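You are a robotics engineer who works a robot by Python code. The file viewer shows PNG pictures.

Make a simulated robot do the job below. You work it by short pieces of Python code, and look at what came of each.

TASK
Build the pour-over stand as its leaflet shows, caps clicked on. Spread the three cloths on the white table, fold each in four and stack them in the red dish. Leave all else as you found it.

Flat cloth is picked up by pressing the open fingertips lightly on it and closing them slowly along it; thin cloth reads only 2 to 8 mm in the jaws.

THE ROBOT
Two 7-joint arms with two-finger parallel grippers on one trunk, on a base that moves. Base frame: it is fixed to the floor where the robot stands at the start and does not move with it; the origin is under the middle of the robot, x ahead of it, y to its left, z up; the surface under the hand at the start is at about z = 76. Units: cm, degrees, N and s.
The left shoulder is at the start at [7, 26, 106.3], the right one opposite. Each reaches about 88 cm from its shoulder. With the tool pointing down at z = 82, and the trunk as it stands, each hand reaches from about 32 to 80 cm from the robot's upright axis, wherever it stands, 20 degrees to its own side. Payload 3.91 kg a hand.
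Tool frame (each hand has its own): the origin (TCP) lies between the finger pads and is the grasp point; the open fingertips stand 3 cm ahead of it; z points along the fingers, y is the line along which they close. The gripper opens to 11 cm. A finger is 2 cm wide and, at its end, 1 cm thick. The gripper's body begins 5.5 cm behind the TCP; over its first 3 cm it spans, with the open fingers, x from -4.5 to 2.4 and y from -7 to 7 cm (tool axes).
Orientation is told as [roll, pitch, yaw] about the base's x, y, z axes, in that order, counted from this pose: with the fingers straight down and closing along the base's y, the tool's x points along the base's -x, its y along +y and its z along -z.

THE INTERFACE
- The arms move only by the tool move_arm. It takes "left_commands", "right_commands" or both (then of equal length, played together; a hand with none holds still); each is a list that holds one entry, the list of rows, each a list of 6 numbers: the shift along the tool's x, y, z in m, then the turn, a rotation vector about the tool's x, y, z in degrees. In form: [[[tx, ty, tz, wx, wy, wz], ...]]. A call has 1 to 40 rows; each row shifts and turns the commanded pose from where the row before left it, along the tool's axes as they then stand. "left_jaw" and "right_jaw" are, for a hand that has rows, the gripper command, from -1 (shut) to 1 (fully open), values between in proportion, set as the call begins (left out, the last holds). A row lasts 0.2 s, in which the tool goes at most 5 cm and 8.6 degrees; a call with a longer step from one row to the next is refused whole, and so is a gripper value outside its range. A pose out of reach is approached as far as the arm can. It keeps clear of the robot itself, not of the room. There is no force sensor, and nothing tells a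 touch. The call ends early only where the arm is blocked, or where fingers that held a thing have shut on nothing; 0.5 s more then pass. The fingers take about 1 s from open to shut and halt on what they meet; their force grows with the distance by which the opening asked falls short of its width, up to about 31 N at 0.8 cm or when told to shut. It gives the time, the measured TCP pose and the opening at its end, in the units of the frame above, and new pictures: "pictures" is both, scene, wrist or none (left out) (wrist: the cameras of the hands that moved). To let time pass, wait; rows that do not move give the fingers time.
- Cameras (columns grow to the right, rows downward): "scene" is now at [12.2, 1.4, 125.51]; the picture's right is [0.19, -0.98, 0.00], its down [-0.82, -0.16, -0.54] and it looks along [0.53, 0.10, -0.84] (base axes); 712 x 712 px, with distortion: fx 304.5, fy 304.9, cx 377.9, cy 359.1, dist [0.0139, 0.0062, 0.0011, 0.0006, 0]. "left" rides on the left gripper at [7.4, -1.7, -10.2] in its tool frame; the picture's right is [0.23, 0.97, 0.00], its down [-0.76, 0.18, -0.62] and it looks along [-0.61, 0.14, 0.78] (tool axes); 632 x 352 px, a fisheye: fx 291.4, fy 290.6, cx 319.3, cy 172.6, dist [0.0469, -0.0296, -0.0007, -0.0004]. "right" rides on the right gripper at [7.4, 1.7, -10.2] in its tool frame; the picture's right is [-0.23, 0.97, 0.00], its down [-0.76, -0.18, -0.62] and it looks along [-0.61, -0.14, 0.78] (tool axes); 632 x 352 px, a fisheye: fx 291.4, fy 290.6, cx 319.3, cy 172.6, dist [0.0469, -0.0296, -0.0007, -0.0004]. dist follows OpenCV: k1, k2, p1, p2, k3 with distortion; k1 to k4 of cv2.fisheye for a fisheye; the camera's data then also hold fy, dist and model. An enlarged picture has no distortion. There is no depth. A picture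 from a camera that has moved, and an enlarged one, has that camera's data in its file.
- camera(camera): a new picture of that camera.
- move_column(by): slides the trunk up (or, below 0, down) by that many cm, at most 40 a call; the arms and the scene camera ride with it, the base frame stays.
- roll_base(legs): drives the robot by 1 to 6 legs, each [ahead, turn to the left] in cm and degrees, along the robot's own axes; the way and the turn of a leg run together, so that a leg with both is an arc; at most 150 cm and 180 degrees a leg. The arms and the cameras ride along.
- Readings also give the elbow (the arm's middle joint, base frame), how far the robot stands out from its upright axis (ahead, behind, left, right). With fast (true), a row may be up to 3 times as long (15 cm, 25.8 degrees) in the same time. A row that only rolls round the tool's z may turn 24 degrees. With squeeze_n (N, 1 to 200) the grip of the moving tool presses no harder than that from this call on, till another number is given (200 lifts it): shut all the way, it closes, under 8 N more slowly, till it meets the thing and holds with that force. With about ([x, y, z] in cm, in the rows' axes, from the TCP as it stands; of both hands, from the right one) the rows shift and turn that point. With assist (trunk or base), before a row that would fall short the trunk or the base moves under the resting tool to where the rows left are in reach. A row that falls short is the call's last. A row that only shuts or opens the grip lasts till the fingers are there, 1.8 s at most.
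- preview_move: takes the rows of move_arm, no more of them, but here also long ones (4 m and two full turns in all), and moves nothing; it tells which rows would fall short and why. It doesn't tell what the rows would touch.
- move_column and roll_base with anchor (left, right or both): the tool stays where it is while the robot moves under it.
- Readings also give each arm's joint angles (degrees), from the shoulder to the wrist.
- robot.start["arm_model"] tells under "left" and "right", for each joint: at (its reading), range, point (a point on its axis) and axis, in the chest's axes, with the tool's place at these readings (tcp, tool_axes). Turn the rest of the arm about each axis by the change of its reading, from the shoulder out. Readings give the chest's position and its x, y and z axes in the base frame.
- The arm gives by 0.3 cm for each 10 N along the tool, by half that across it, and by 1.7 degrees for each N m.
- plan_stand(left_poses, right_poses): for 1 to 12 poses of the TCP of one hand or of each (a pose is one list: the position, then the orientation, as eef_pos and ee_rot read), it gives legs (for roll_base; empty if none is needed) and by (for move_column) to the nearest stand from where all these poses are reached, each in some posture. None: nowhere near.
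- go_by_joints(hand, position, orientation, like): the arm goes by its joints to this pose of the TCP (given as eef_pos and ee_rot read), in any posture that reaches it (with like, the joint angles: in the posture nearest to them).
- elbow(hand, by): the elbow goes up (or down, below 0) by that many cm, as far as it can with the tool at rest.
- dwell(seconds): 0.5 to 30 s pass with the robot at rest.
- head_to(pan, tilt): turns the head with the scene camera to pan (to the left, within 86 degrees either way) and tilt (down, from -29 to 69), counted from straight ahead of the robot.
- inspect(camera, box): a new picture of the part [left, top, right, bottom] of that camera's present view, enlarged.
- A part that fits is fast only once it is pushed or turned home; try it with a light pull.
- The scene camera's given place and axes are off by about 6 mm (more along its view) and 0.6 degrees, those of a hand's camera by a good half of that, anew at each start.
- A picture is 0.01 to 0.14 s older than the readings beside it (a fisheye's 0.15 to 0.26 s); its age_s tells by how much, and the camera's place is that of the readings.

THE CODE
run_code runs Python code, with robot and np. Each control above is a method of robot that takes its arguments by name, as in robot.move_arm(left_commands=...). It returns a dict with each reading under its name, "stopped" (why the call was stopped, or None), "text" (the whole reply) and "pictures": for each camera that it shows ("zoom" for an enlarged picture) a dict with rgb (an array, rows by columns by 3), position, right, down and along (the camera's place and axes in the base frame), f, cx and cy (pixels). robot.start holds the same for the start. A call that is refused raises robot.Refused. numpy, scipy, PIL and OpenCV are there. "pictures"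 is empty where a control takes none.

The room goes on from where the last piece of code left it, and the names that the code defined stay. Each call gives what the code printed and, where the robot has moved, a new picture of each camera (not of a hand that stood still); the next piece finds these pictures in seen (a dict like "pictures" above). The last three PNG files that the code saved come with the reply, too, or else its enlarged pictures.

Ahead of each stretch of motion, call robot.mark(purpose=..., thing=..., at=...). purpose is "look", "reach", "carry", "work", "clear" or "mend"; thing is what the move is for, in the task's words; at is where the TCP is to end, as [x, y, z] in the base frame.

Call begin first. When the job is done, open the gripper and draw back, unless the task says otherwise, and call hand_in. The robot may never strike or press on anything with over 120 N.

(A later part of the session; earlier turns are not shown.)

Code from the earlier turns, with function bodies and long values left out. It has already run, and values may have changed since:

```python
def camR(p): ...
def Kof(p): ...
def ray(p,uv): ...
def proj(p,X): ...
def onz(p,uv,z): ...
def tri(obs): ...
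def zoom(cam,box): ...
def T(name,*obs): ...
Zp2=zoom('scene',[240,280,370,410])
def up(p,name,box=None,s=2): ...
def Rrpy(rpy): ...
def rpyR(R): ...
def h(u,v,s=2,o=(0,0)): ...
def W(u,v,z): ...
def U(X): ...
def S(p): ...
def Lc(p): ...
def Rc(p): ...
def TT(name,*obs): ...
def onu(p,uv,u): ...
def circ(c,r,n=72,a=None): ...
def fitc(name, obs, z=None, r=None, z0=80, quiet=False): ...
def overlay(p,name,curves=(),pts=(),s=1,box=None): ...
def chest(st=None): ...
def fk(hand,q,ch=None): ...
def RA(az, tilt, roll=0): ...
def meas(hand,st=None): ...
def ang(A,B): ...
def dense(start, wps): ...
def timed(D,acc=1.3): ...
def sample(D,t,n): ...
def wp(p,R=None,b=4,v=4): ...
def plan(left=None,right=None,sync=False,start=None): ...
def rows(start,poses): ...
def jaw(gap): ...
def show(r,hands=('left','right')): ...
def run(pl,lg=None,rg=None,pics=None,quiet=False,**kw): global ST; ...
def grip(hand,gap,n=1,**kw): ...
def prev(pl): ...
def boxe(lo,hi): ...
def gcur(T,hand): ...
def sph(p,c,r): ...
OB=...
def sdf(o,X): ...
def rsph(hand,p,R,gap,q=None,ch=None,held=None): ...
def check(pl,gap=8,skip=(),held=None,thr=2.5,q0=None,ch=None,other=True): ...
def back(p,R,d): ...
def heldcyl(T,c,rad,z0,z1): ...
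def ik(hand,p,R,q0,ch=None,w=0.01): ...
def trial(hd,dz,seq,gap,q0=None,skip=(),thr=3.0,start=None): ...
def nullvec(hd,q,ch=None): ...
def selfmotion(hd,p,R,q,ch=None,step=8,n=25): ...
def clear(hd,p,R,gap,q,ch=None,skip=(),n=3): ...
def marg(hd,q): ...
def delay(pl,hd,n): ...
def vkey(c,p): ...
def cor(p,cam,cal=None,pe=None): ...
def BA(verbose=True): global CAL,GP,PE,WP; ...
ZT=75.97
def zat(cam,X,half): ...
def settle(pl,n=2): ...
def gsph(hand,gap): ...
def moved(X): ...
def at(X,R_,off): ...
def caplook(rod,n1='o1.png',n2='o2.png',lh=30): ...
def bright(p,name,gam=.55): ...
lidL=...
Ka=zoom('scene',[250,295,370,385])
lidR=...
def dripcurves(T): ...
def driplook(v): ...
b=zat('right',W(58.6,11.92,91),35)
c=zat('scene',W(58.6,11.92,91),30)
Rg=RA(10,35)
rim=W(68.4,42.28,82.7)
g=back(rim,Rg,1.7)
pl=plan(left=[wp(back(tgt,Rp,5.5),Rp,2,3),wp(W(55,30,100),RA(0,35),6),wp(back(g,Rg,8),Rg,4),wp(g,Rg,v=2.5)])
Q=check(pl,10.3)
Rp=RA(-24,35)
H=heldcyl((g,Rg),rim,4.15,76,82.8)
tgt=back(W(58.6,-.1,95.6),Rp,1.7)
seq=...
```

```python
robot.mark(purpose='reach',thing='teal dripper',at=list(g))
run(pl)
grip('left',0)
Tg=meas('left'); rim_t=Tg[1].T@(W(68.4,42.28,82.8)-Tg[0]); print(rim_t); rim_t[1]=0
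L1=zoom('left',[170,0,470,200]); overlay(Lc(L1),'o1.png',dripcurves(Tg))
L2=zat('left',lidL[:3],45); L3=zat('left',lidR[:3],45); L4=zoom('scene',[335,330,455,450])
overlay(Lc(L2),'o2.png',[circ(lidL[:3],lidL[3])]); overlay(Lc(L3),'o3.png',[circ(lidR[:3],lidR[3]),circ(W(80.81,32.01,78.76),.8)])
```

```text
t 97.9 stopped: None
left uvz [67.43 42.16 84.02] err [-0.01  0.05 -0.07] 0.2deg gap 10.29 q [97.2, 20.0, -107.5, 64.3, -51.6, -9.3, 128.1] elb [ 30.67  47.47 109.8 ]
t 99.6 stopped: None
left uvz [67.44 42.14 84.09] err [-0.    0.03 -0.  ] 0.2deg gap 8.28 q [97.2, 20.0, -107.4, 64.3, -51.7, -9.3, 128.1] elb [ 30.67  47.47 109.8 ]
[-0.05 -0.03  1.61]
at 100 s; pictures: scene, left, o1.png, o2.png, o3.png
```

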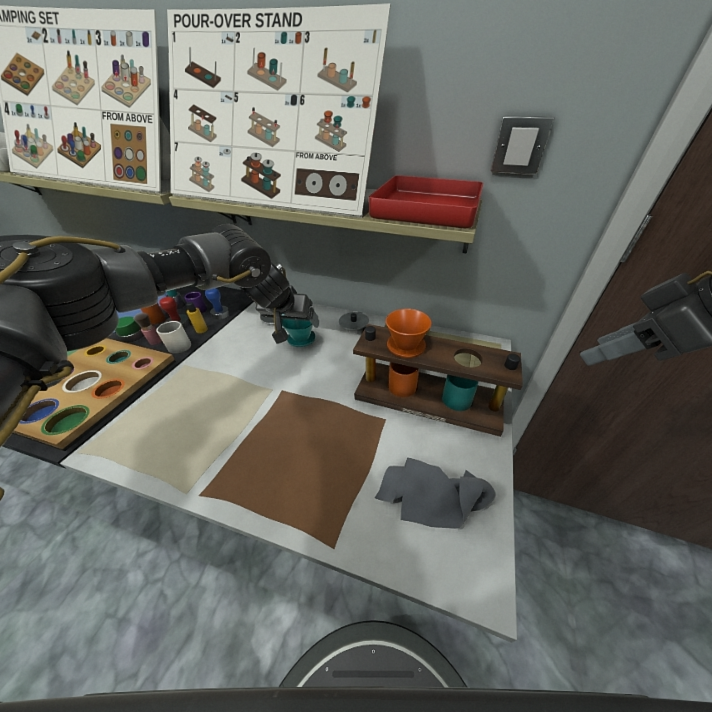

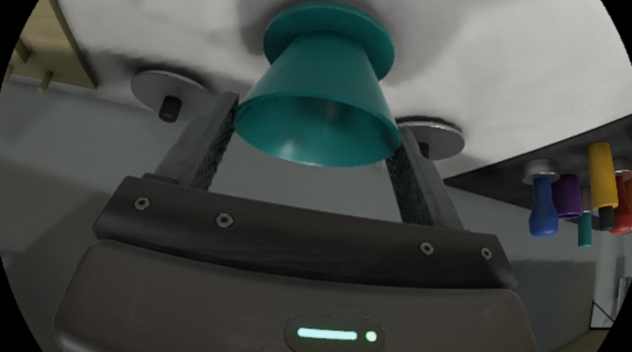

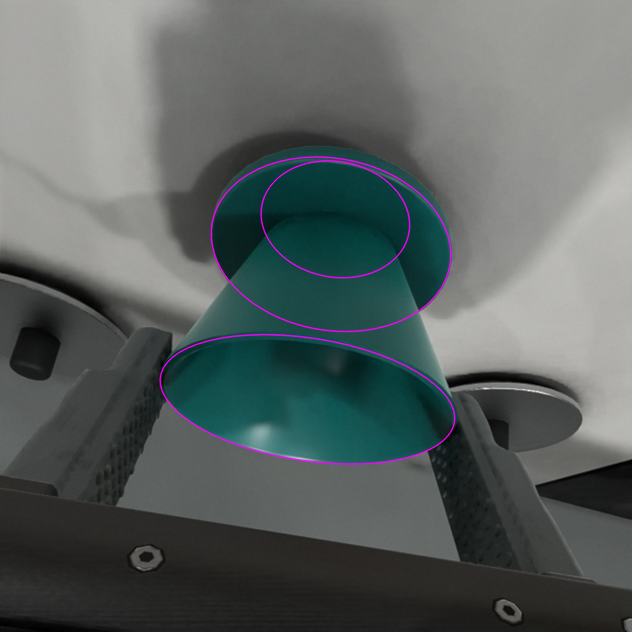

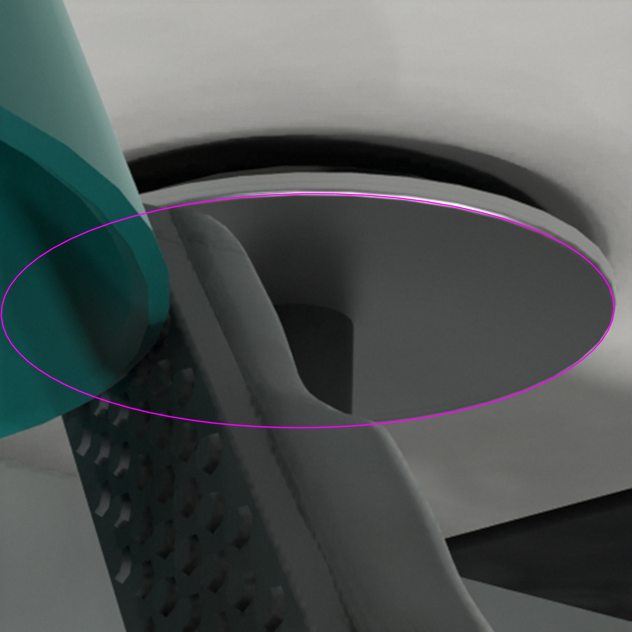

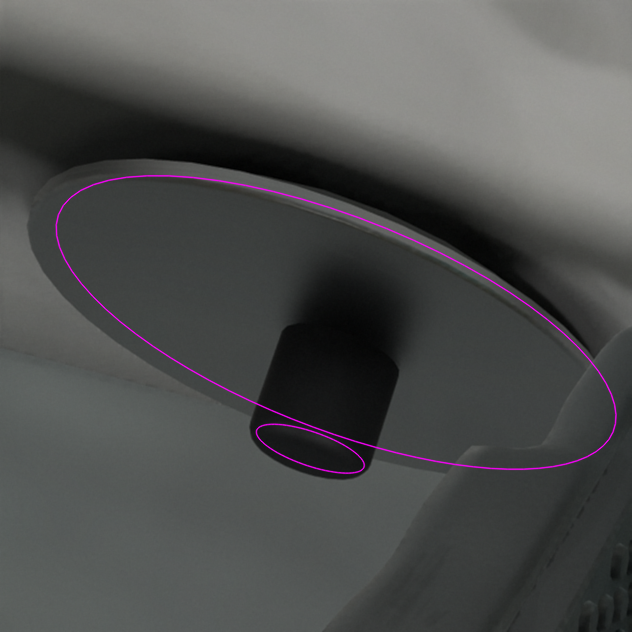

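```python
tgt=at(W(58.55,-.13,95.6),Rp,rim_t)
seq=[wp(g+[0,0,3],Rg,2,3),wp(W(57,37,97),RA(0,35),5),wp(W(55.5,24,106.5),RA(-12,35),5),wp(tgt+[0,0,9.5]+W(-1,0,0),Rp,3.5),wp(tgt+[0,0,1.65],Rp,v=2.5)]
del OB['tdr']
robot.mark(purpose='carry',thing='teal dripper',at=list(tgt))
run(settle(plan(left=seq)))
a,b,c=driplook(-.1)
```

```text
t 103.9 stopped: None
left uvz [57.64  0.26 98.54] err [-0.03 -0.   -0.  ] 0.3deg gap 8.28 q [114.3, -9.9, -94.7, 80.9, -63.1, -2.9, 143.9] elb [ 33.86  27.83 121.1 ]
at 104 s; pictures: scene, left, o1.png, o2.png, o3.png
```

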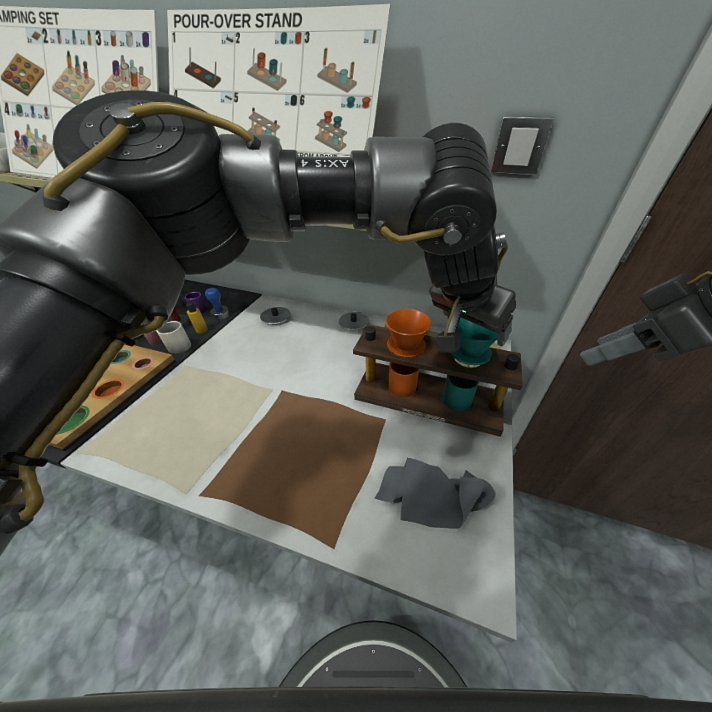

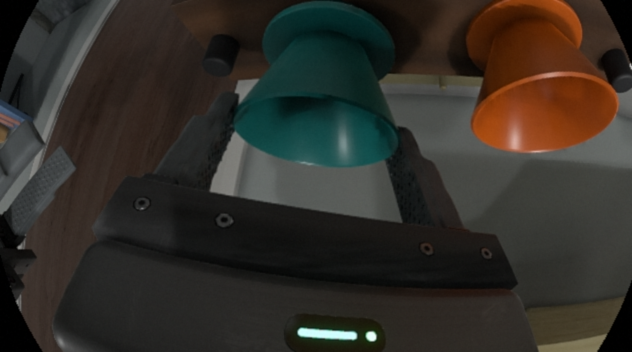

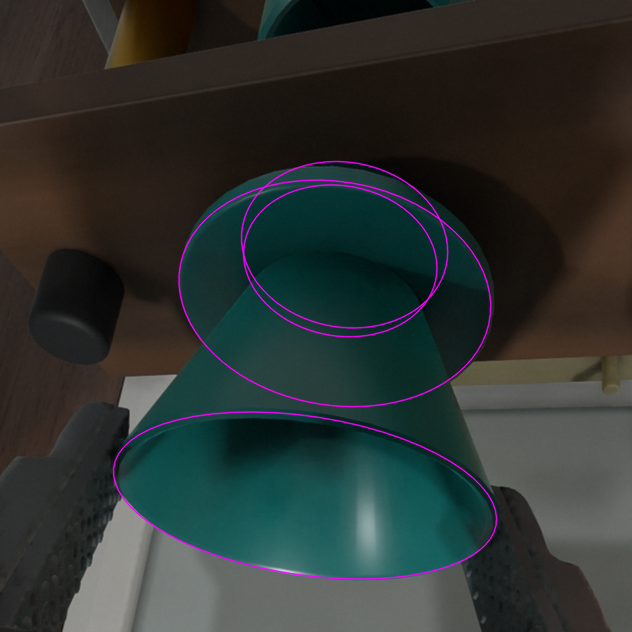

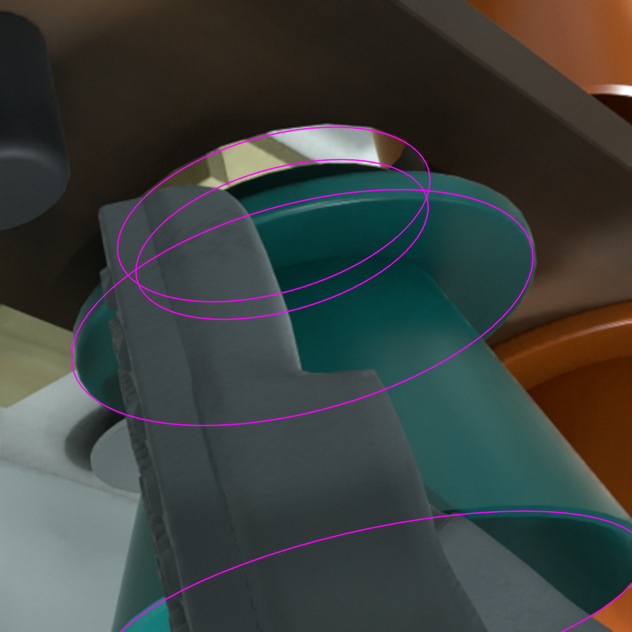

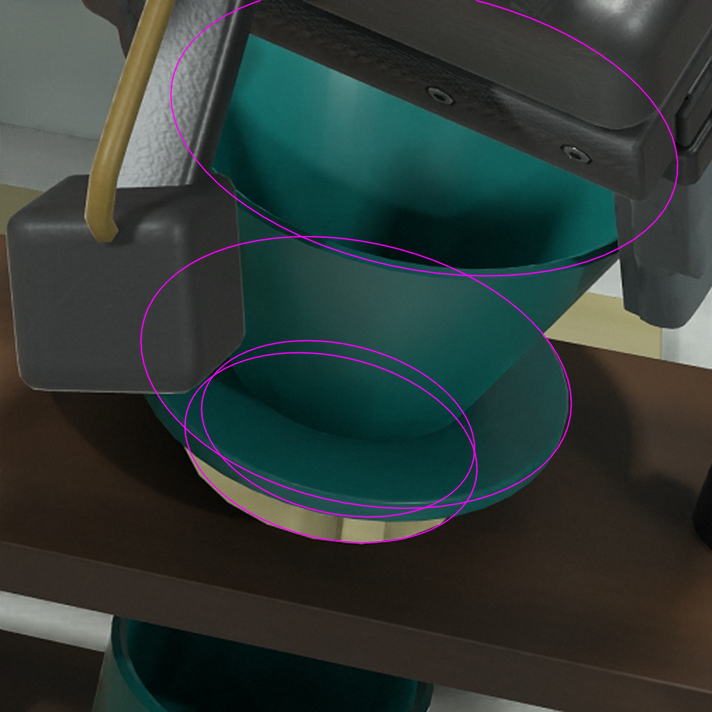

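```python
tgt=tgt+W(.05,0,0)
run(plan(left=[wp(tgt+[0,0,1.2],Rp,.2,.7),wp(tgt-[0,0,.08],Rp,v=.7)]))
OB['tdr']=('cyl',(58.6,-.1),4.2,89.9,95.7); OB['lidR']=('cyl',(80.81,32.0),4.35,ZT,77.05); OB['lidL']=('cyl',(76,54.97),4.35,ZT,77.05)
robot.mark(purpose='clear',thing='teal dripper',at=list(back(tgt,Rp,6)))
grip('left',10.1)
lidL=fitc('lid L',[(S(Zp2),[(110,203),(205,148),(170,237),(220,231),(268,166)]),(Lc(L2),[(613,305),(330,195),(500,215),(480,410)])],z0=77)
lidR=fitc('lid R',[(S(Ka),[(527,242),(615,191),(706,242),(610,292)]),(Lc(L3),[(29,232),(130,175),(330,217),(150,368),(440,472)])],z0=77)
Rg=RA(3,50); kn=W(80.81,32.0,78.5); g=back(kn,Rg,2.4)
p1=back(tgt,Rp,7)
seq=[wp(W(52.5,28,101),RA(-5,42),6),wp(W(64,31.2,91),Rg,5),wp(back(g,Rg,4)+[0,0,.5],Rg,v=3)]
plA=plan(left=[wp(p1,Rp,2,3),wp(W(52.8,9,103),RA(-18,37))]); Q=check(plA,10.1)
pl=plan(left=seq,start={'left':plA['left'][-1]}); Q=check(pl,5,q0=Q['left'])
Q=check(plan(left=[wp(g,Rg,0),wp(g+[0,0,2],Rg)],start={'left':pl['left'][-1]}),4,q0=Q['left'])
print(prev(plan(left=[wp(p1,Rp,2,3)]+seq+[wp(g,Rg)])))
```

```text
t 104.7 stopped: None
left uvz [57.7   0.29 96.88] err [-0.01  0.03  0.07] 0.3deg gap 8.28 q [113.1, -9.9, -96.5, 81.9, -61.3, -4.4, 144.5] elb [ 34.14  27.92 120.4 ]
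t 105.8 stopped: None
left uvz [57.72  0.28 96.83] err [0.   0.01 0.02] 0.2deg gap 10.08 q [113.0, -9.9, -96.4, 81.9, -61.3, -4.4, 144.4] elb [ 34.24  27.95 120.4 ]
lid L xyz [88.74 29.85 77.2 ] uv [75.85 54.89] dia 8.65 rms 0.038
lid R xyz [86.47  6.48 77.01] uv [80.64 31.9 ] dia 8.66 rms 0.063
left 7 rows; q end [119.   4. -91. 101. -69.  -5. 156.] ikerr 0.01 elb [ 30.69  36.31 124.93] j5 [ 38.02  14.06 124.69]
  arms apart (9.0, 0, 'finger', 'finger')
  close: l finger-tdr 0.8@0, l finger-odr 2.0@0
left 16 rows; q end [  90.    7. -107.   52.  -34.  -16.  120.] ikerr 0.00 elb [ 34.57  40.02 105.65] j5 [ 56.28  32.62 100.94]
  arms apart (20.3, 0, 'finger', 'finger')
  close: 
left 4 rows; q end [  87.   -0. -108.   34.  -32.   -7.  115.] ikerr 0.01 elb [ 35.95  35.   103.69] j5 [58.76 31.71 99.51]
  arms apart (41.0, 3, 'j5', 'finger')
  close: l finger-lidR 1.2@1, l finger-table 2.3@1
every row is in reach
at 106 s; pictures: scene, left
```

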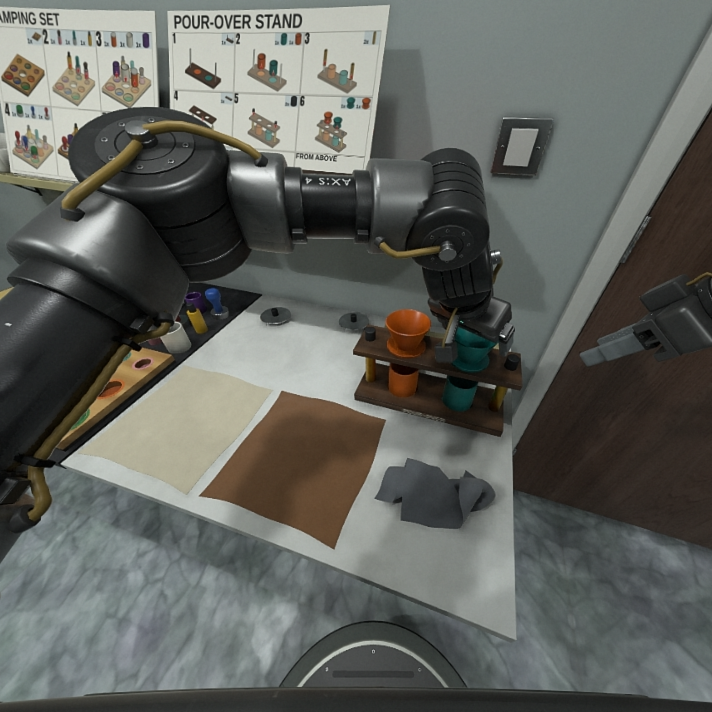

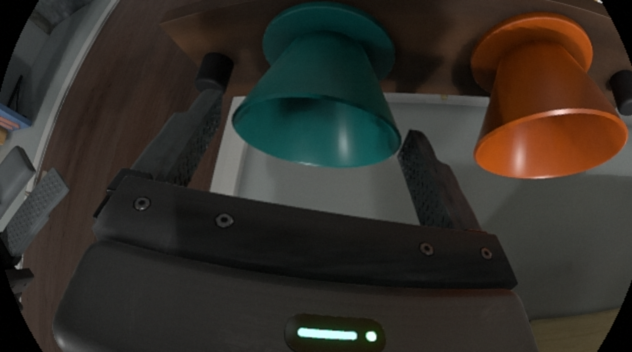

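```python
pl=settle(plan(left=[wp(p1,Rp,3,3)]+seq)); check(pl,10.1)
robot.mark(purpose='reach',thing='first lid',at=list(g))
run(pl)
L3=zat('left',kn,75); L5=zat('left',lidL[:3],40); L4=zoom('scene',[370,290,510,430])
def lidc(c): return [circ([c[0],c[1],77.1],4.33),circ([c[0],c[1],77.1],.87),circ([c[0],c[1],78.85],.87)]
overlay(Lc(L3),'o1.png',lidc(W(80.7,31.95,0))); overlay(Lc(L5),'o2.png',lidc(lidL))
overlay(S(L4),'o3.png',[circ(W(58.6,11.92,95.6),4.16),circ(W(58.6,-.1,95.6),4.16)])
```

```text
left 21 rows; q end [  90.    7. -107.   52.  -34.  -16.  120.] ikerr 0.01 elb [ 34.58  40.01 105.69] j5 [ 56.28  32.6  100.94]
  arms apart (9.1, 0, 'finger', 'finger')
  close: l finger-tdr 0.9@0, l finger-odr 2.0@0
t 110.2 stopped: None
left uvz [75.9  31.8  83.08] err [-0.02  0.06 -0.03] 0.0deg gap 10.08 q [90.5, 7.4, -107.6, 52.6, -33.8, -16.2, 120.1] elb [ 34.54  40.09 105.8 ]
at 110 s; pictures: scene, left, o1.png, o2.png, o3.png
```

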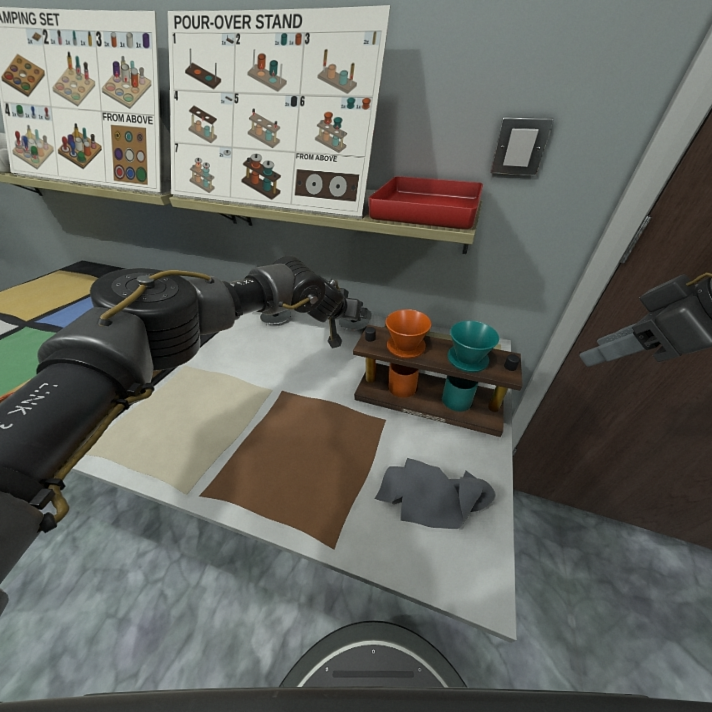

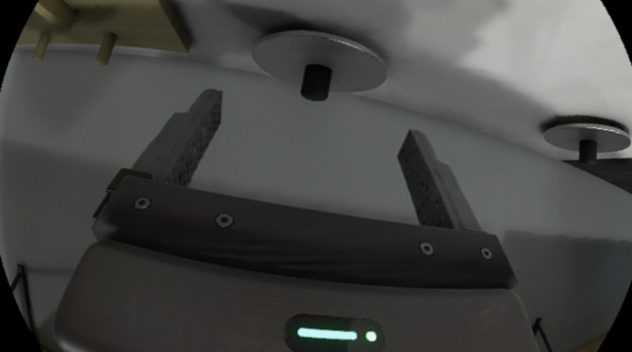

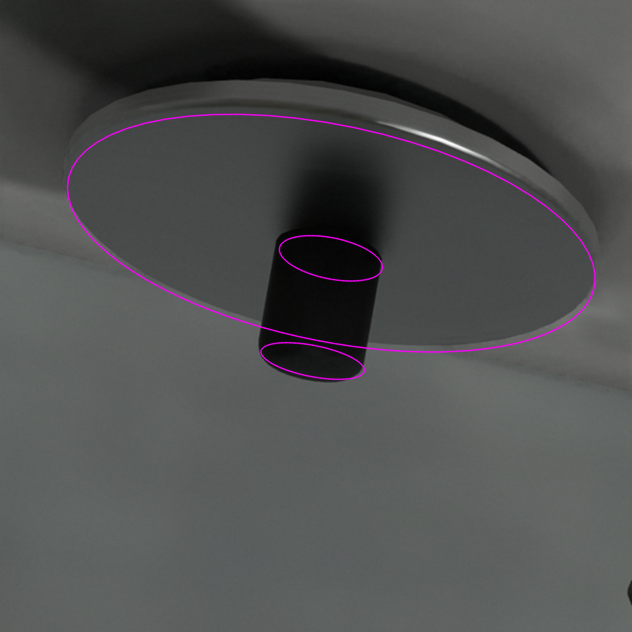

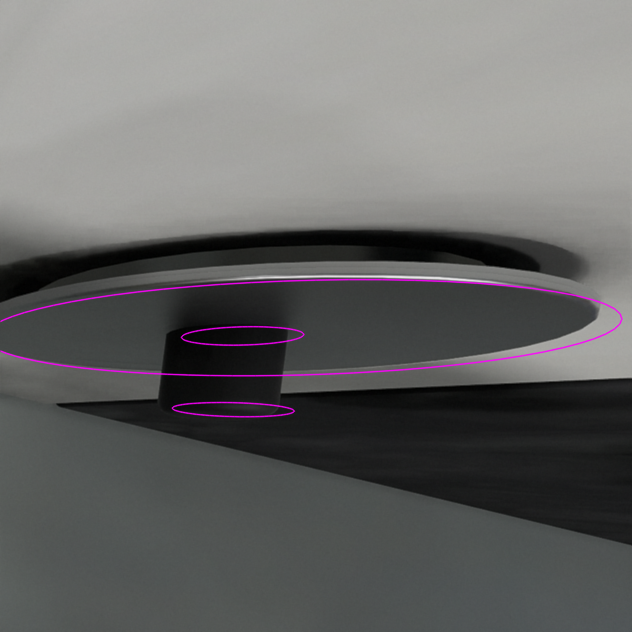

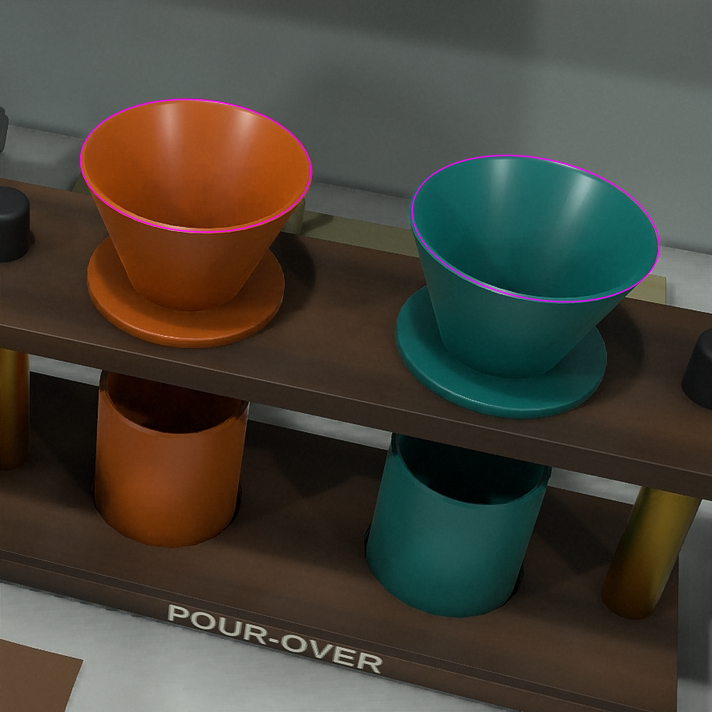

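```python
kL=TT('knob L',(Lc(L5),(220,410)),(S(Zp2),(186,160)),(Lc(L1),(378,503)) ) if False else TT('knob L',(Lc(L5),(220,410)),(S(Zp2),(186,160)))
kn=W(80.68,31.93,78.5); g=back(kn,Rg,2.4)
run(plan(left=[wp(g,Rg,v=1.6)]),lg=4)
grip('left',0,squeeze_n=25)
Tg=meas('left'); lid_t=Tg[1].T@(W(80.68,31.93,76.6)-Tg[0]); print(lid_t); lid_t[1]=0
Rp=RA(-25,50); tgt=at(W(58.58,-.1,95.6),Rp,lid_t)
H=heldcyl(Tg,kn,4.33,76,77.1)
seq=[wp(g+[0,0,2.5],Rg,1.5,2),wp(W(62,31.5,90),Rg,5),wp(W(53.5,27,103),RA(-12,50),5),wp(tgt+[0,0,4.2],Rp,2),wp(tgt+[0,0,1.3],Rp,v=1.5)]
pl=settle(plan(left=seq)); check(pl,1.8,held=H,skip=('lidR',)); print(prev(pl))
```

```text
knob L [76.22 55.19 78.83] [0.06 0.06]
t 111.4 stopped: None
left uvz [78.89 31.81 80.01] err [ 0.05 -0.02 -0.03] 0.1deg gap 6.69 q [85.4, -1.2, -109.0, 31.8, -29.8, -6.8, 113.9] elb [ 35.95  34.55 102.3 ]
t 113.2 stopped: None
left uvz [78.88 31.86 80.  ] err [ 0.04  0.03 -0.04] 0.1deg gap 1.65 q [85.3, -1.1, -108.8, 31.9, -29.7, -6.9, 113.7] elb [ 35.93  34.65 102.3 ]
[ 1.45 -0.02  3.56]
left 21 rows; q end [112.  -3. -93.  96. -57. -21. 147.] ikerr 0.01 elb [ 33.87  32.22 120.3 ] j5 [ 40.78   9.88 118.98]
  arms apart (11.5, 17, 'held', 'finger')
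  close: l held-tdr 0.6@18, l held-table 1.2@0, l finger-tdr 2.1@18, l held-wall 2.1@0
every row is in reach
at 113 s; pictures: scene, left
```

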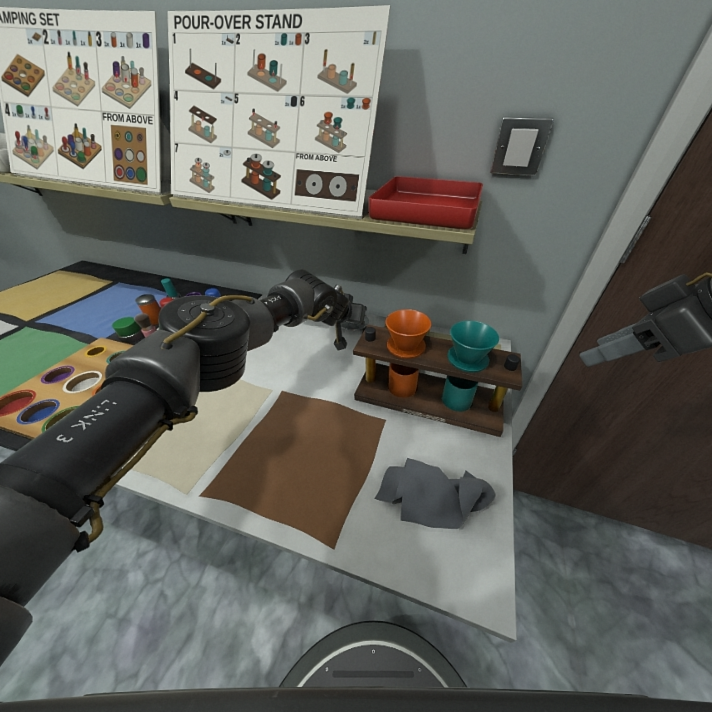

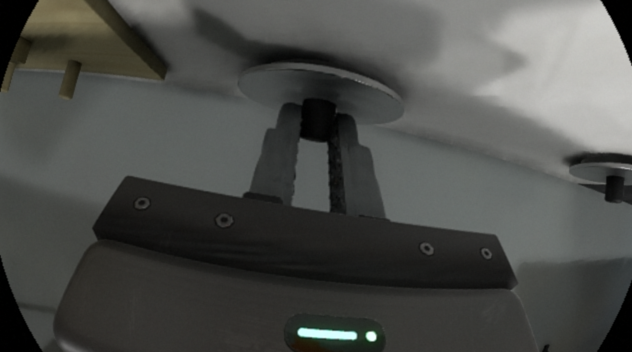

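```python
L6=zoom('left',[560,130,632,215])
del OB['lidR']
robot.mark(purpose='carry',thing='first lid',at=list(tgt))
run(pl)
def lidlook(v):
    T_=meas('left'); c=T_[0]+T_[1]@lid_t; print('lid underside',U(c))
    cvs=[circ(c,4.33),circ(c+[0,0,.42],4.33),circ(W(58.6,v,95.6),4.16)]
    a=zoom('left',[200,0,440,150]); b=zat('right',W(58.6,v,96),60 if v<5 else 45); c=zat('scene',W(58.6,v,96),35)
    overlay(Lc(a),'o1.png',cvs); overlay(Rc(b),'o2.png',cvs); overlay(S(c),'o3.png',cvs); return a,b,c
a,b,c=lidlook(-.1)
```

```text
t 117.5 stopped: None
left uvz [ 56.97   0.68 100.26] err [ 0.02  0.02 -0.04] 0.2deg gap 1.65 q [112.6, -3.4, -93.7, 95.6, -56.4, -20.8, 147.7] elb [ 33.75  32.19 120.6 ]
lid underside [58.59 -0.08 96.85]
at 118 s; pictures: scene, left, o1.png, o2.png, o3.png
```

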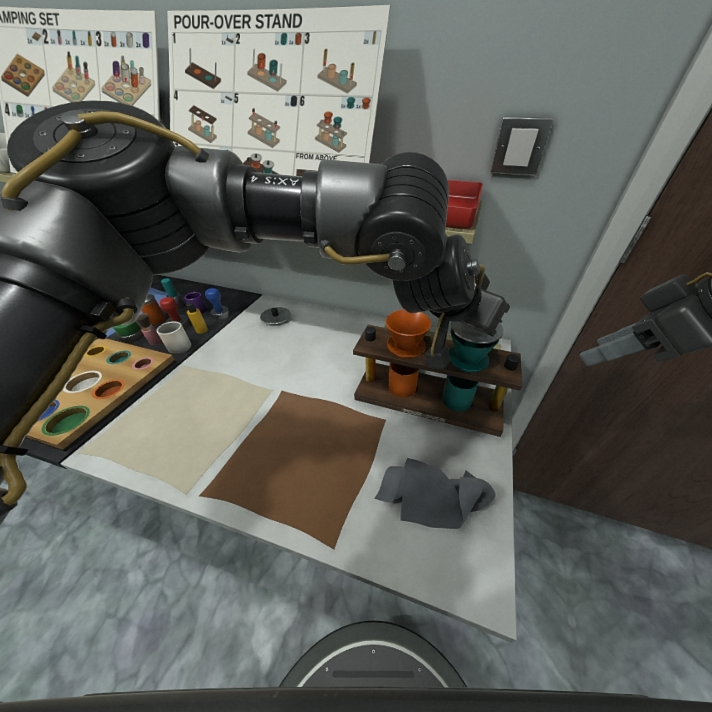

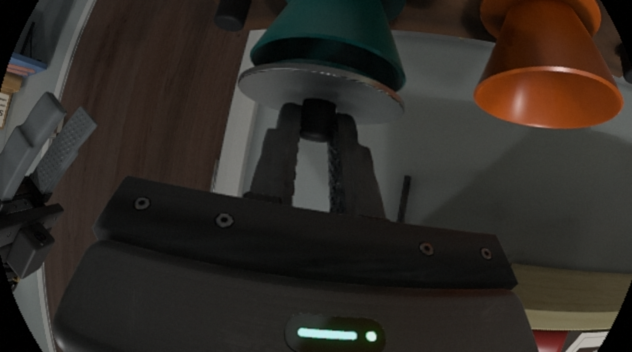

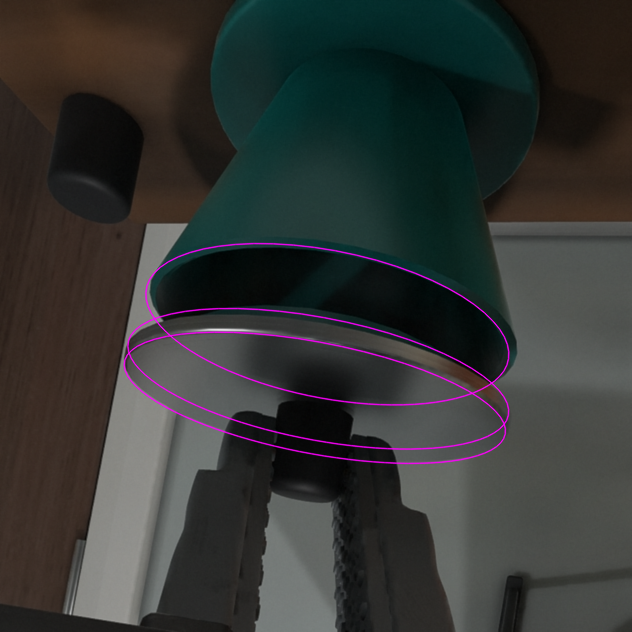

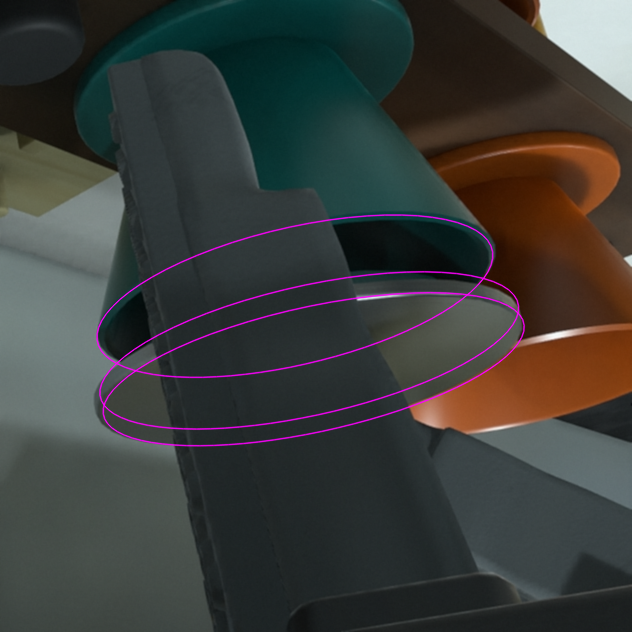

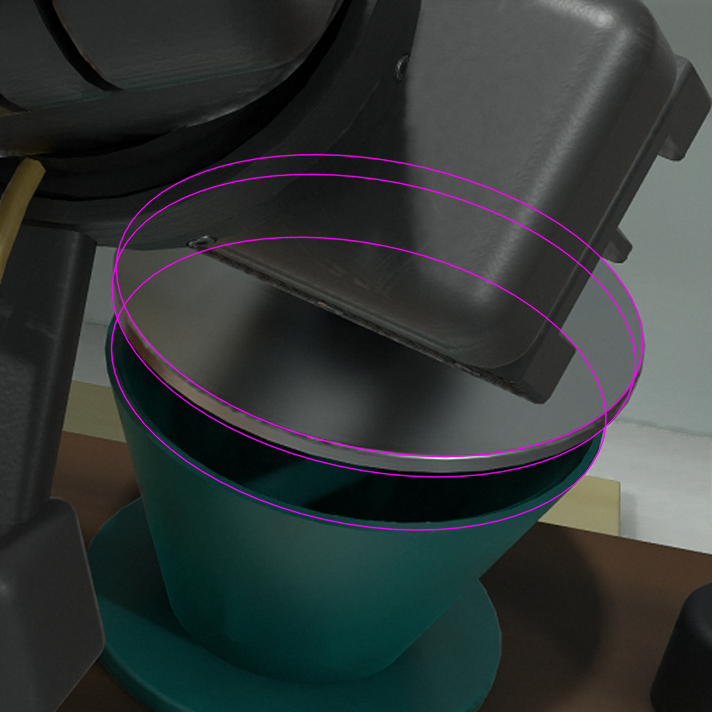

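```python
tgt=tgt+W(0,.1,-.08)
run(plan(left=[wp(tgt+[0,0,1.1],Rp,.2,.6),wp(tgt,Rp,v=.6)]))
OB['tdr']=('cyl',(58.6,-.1),4.35,89.9,96)
robot.mark(purpose='clear',thing='first lid',at=list(back(tgt,Rp,4)))
grip('left',4)
L6p=Lc(L6); print(proj(L6p,kL))
Rg=RA(18,50); kn=np.array([*kL[:2],78.5]); g=back(kn,Rg,2.4)
pl=settle(plan(left=[wp(back(tgt,Rp,4)+[0,0,1.5],Rp,2,3),wp(W(52.5,30,102),RA(0,50),8),wp(W(62,50.5,89.5),Rg,5),wp(back(g,Rg,4)+[0,0,.5],Rg,v=3)]))
Q=check(pl,4); print(prev(pl)); check(plan(left=[wp(g,Rg)],start={'left':pl['left'][-1]}),4,q0=Q['left'])
c=zat('scene',W(58.6,0,96),35); overlay(S(c),'o1.png',[circ(W(58.6,0,95.95),4.33)]); up(L6,'o2.png',s=1)
```

```text
t 118.5 stopped: None
left uvz [56.93  0.78 99.01] err [-0.02  0.02  0.09] 0.1deg gap 1.65 q [111.2, -3.4, -94.4, 96.2, -55.9, -22.7, 147.5] elb [ 34.04  32.28 119.7 ]
t 119.3 stopped: None
left uvz [56.94  0.75 98.87] err [-0.01 -0.01 -0.05] 0.1deg gap 4.05 q [111.1, -3.4, -94.5, 96.3, -55.8, -22.8, 147.5] elb [ 34.14  32.31 119.6 ]
[407.61 441.5 ]
left 23 rows; q end [  90.   24. -107.   51.  -33.  -14.  118.] ikerr 0.01 elb [ 29.33  49.64 105.56] j5 [ 52.27  49.19 100.84]
  arms apart (12.3, 0, 'finger', 'finger')
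  close: l finger-tdr 1.3@0
every row is in reach
left 4 rows; q end [  85.   14. -109.   29.  -29.   -3.  113.] ikerr 0.00 elb [ 32.48  44.18 102.1 ] j5 [54.97 48.72 97.37]
  arms apart (53.9, 3, 'upper', 'upper')
  close: l finger-lidL 0.5@3, l finger-table 1.7@3
at 119 s; pictures: scene, left, o1.png, o2.png
```

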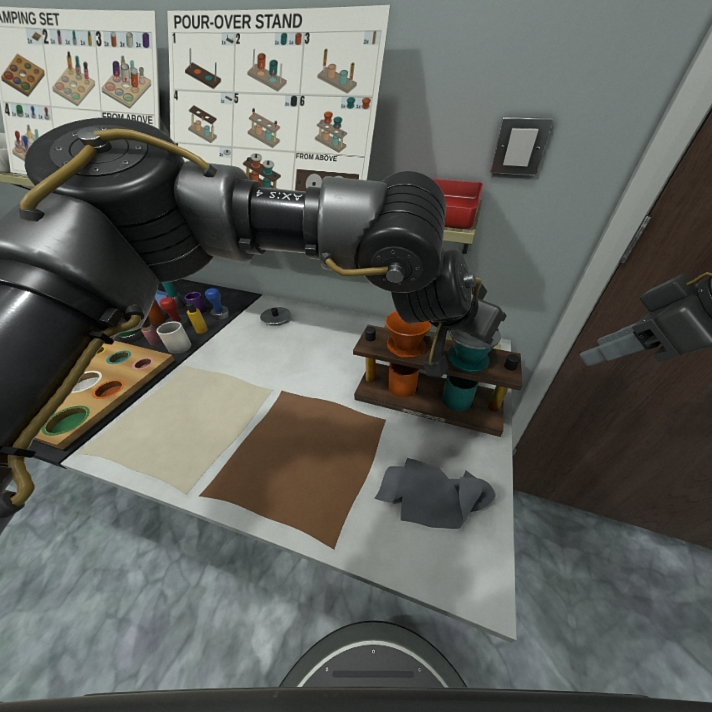

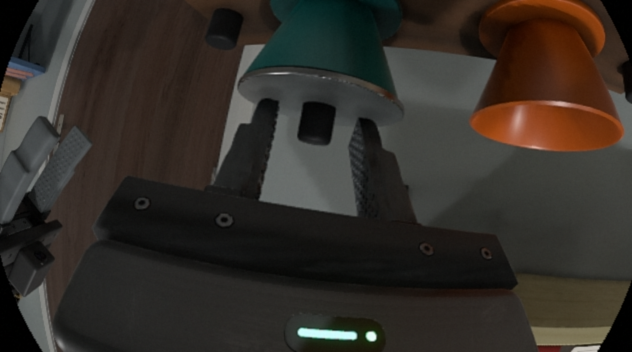

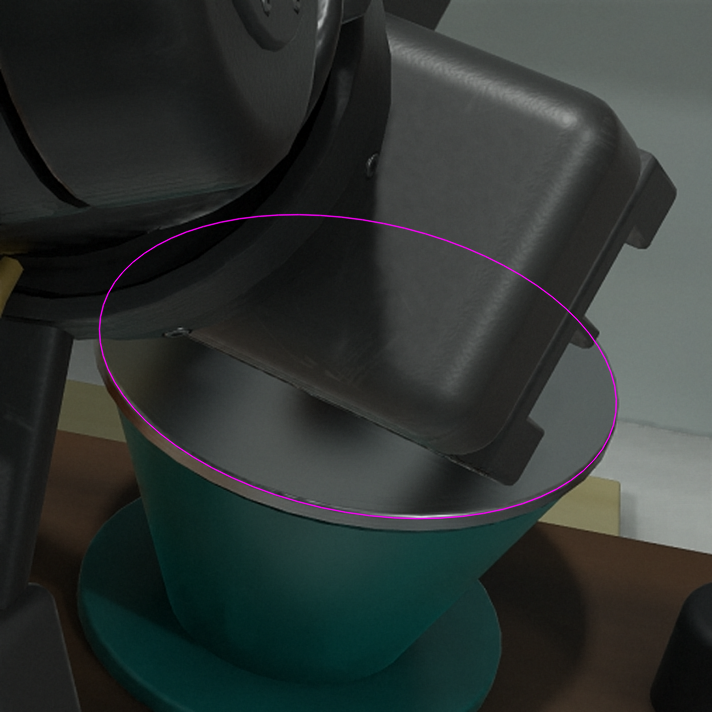

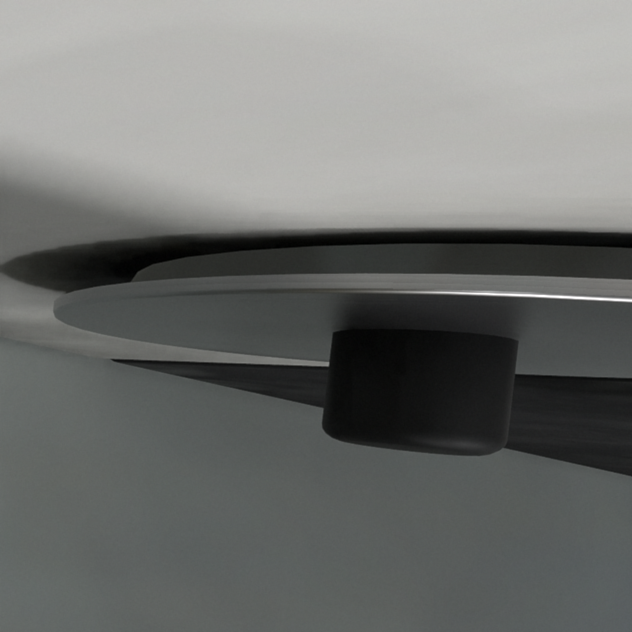

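```python
kL=TT('knob L',(Lc(L5),(220,410)),(S(Zp2),(186,160)),(Lc(L6),(414,445)))
kn=np.array([*kL[:2],78.52]); g=back(kn,Rg,2.4)
robot.mark(purpose='reach',thing='second lid',at=list(g))
run(plan(left=[wp(back(tgt,Rp,4)+[0,0,1.5],Rp,2,3),wp(W(52.5,30,102),RA(0,50),8),wp(W(62,50.5,89.5),Rg,5),wp(back(g,Rg,4)+[0,0,.5],Rg,2,3),wp(g,Rg,v=1.6)]))
grip('left',0)
Tg=meas('left'); lid_t=Tg[1].T@(np.array([*kL[:2],76.7])-Tg[0]); print(lid_t); lid_t[1]=0
Rp=RA(-17,50); tgt=at(W(58.58,11.95,95.6),Rp,lid_t)
H=heldcyl(Tg,kn,4.33,76,77.1)
seq=[wp(g+[0,0,2.5],Rg,1.5,2),wp(W(60,46,90),RA(10,50),5),wp(W(55,28,103),RA(-10,50),5),wp(tgt+[0,0,4],Rp,2),wp(tgt+[0,0,1.3],Rp,v=1.5)]
pl=settle(plan(left=seq)); check(pl,1.8,held=H,skip=('lidL',)); print(prev(pl))
```

```text
knob L [76.16 55.13 78.87] [0.06 0.06 0.03]
t 124.4 stopped: None
left uvz [74.38 54.67 79.97] err [-0.03  0.11 -0.09] 0.2deg gap 4.05 q [85.0, 14.7, -108.1, 29.3, -29.1, -3.7, 112.4] elb [ 32.35  44.43 102.  ]
t 125.9 stopped: None
left uvz [74.42 54.53 79.95] err [ 0.02 -0.04 -0.11] 0.2deg gap 1.65 q [85.1, 14.7, -108.0, 29.4, -29.2, -3.9, 112.4] elb [ 32.38  44.33 102.  ]
[1.3  0.04 3.5 ]
left 20 rows; q end [112.  11. -95. 106. -60. -23. 151.] ikerr 0.01 elb [ 31.24  41.05 120.33] j5 [ 39.77  19.28 118.98]
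  arms apart (22.7, 16, 'held', 'finger')
  close: l held-odr 0.5@17, l held-table 1.3@0, l finger-odr 2.0@17
every row is in reach
at 126 s; pictures: scene, left
```

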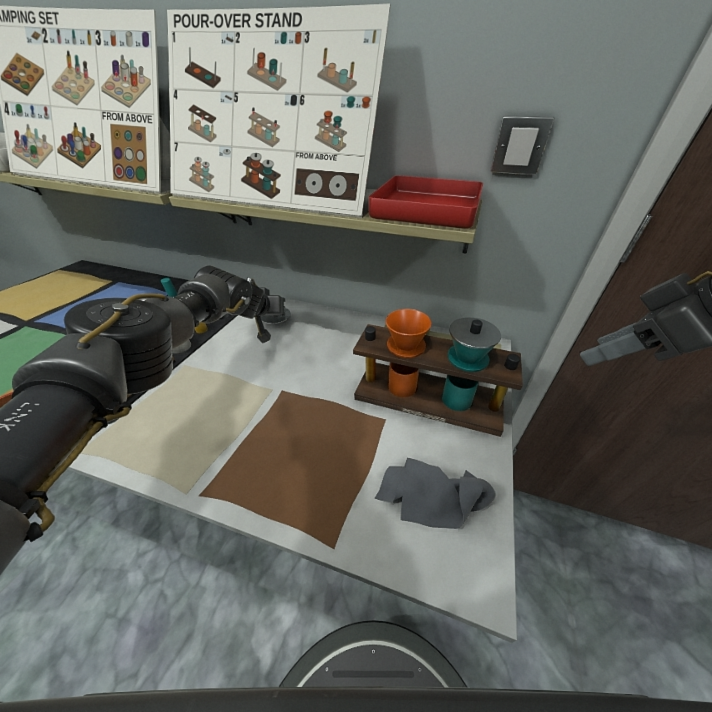

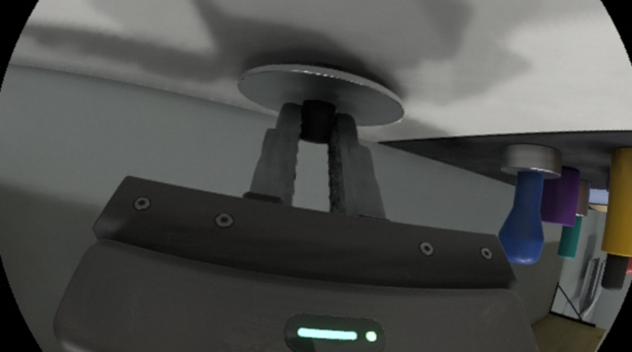

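```python
del OB['lidL']
robot.mark(purpose='carry',thing='second lid',at=list(tgt))
run(pl)
a,b,c=lidlook(11.92)
```

```text
t 130.2 stopped: None
left uvz [ 56.84  12.53 100.06] err [ 0.02  0.04 -0.08] 0.1deg gap 1.65 q [113.3, 10.5, -96.1, 105.8, -58.3, -22.8, 151.0] elb [ 31.02  40.98 120.8 ]
lid underside [58.6  11.99 96.82]
at 130 s; pictures: scene, left, o1.png, o2.png, o3.png
```

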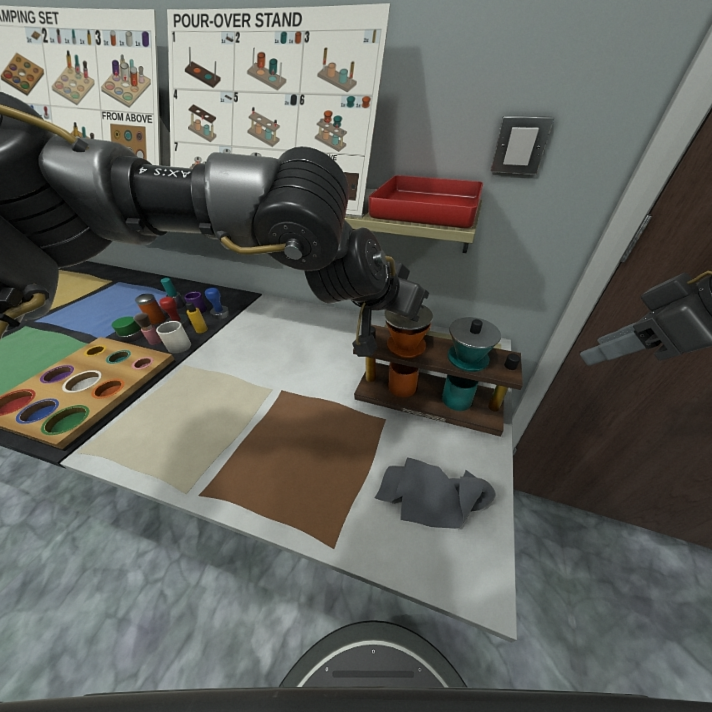

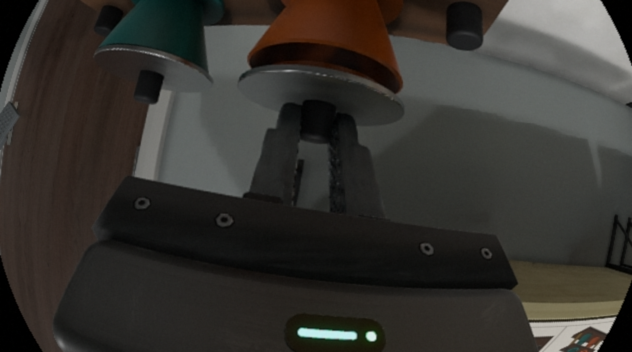

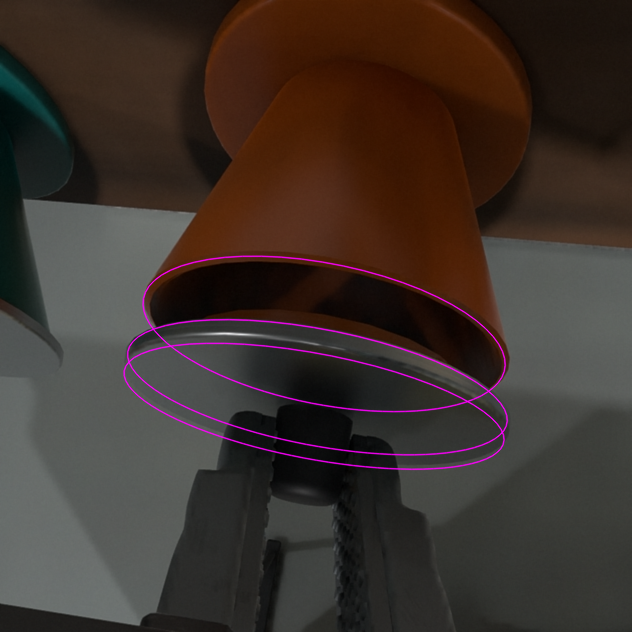

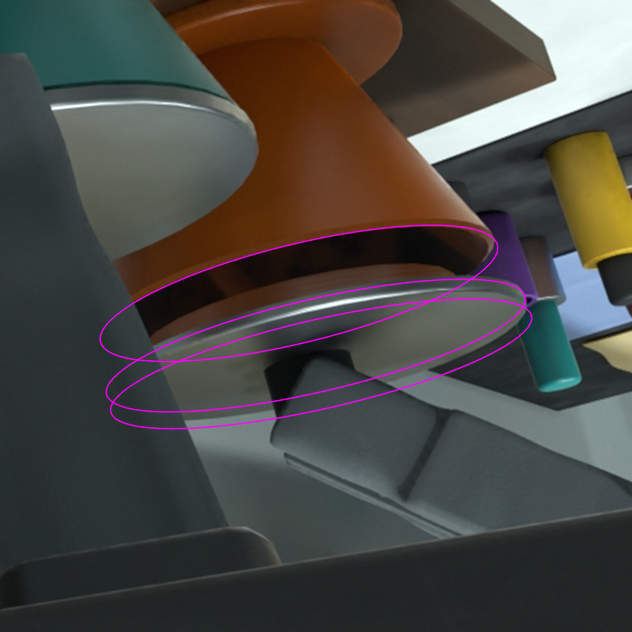

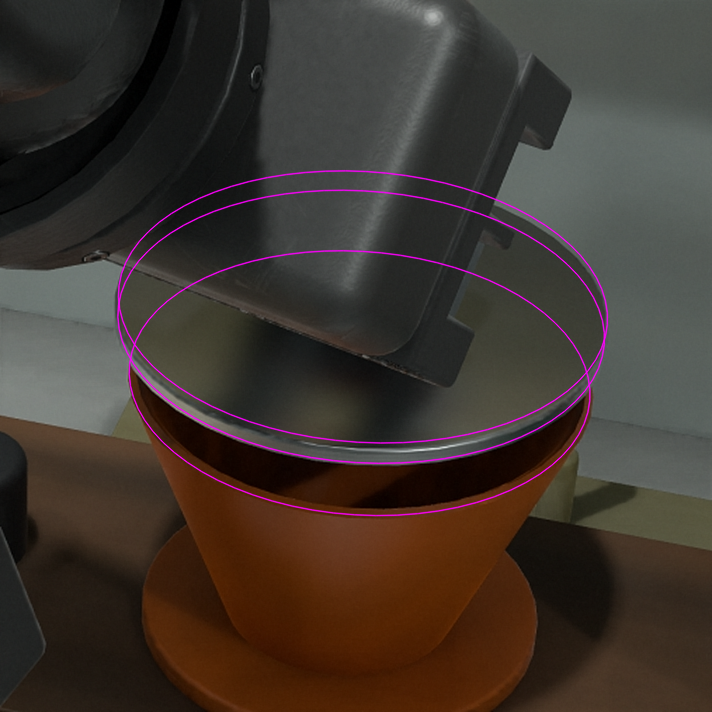

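```python
tgt=tgt+W(-.03,0,0)
run(plan(left=[wp(tgt+[0,0,1.1],Rp,.2,.6),wp(tgt,Rp,v=.6)]))
OB['odr']=('cyl',(58.6,11.92),4.35,89.9,96); OB['knobs']=('box',(57.6,-1,96),(59.6,13,98))
robot.mark(purpose='clear',thing='second lid',at=list(back(tgt,Rp,4)))
grip('left',4)
Zc3=zoom('scene',[368,432,502,566]); Zc4=zoom('scene',[368,445,448,535]); Zc5=zoom('scene',[425,450,505,535])
bright(Zc3,'o1.png',.6);bright(Zc4,'o2.png',.6);bright(Zc5,'o3.png',.6)
```

```text
t 131.2 stopped: None
left uvz [56.74 12.5  98.93] err [-0.04  0.01  0.09] 0.2deg gap 1.65 q [112.0, 10.4, -96.6, 106.4, -57.9, -24.6, 151.0] elb [ 31.33  40.97 120.  ]
t 132.0 stopped: None
left uvz [56.79 12.47 98.8 ] err [ 0.01 -0.02 -0.04] 0.1deg gap 4.05 q [111.9, 10.4, -96.7, 106.3, -57.9, -24.7, 150.9] elb [ 31.43  41.   119.9 ]
at 132 s; pictures: scene, left, o1.png, o2.png, o3.png
```

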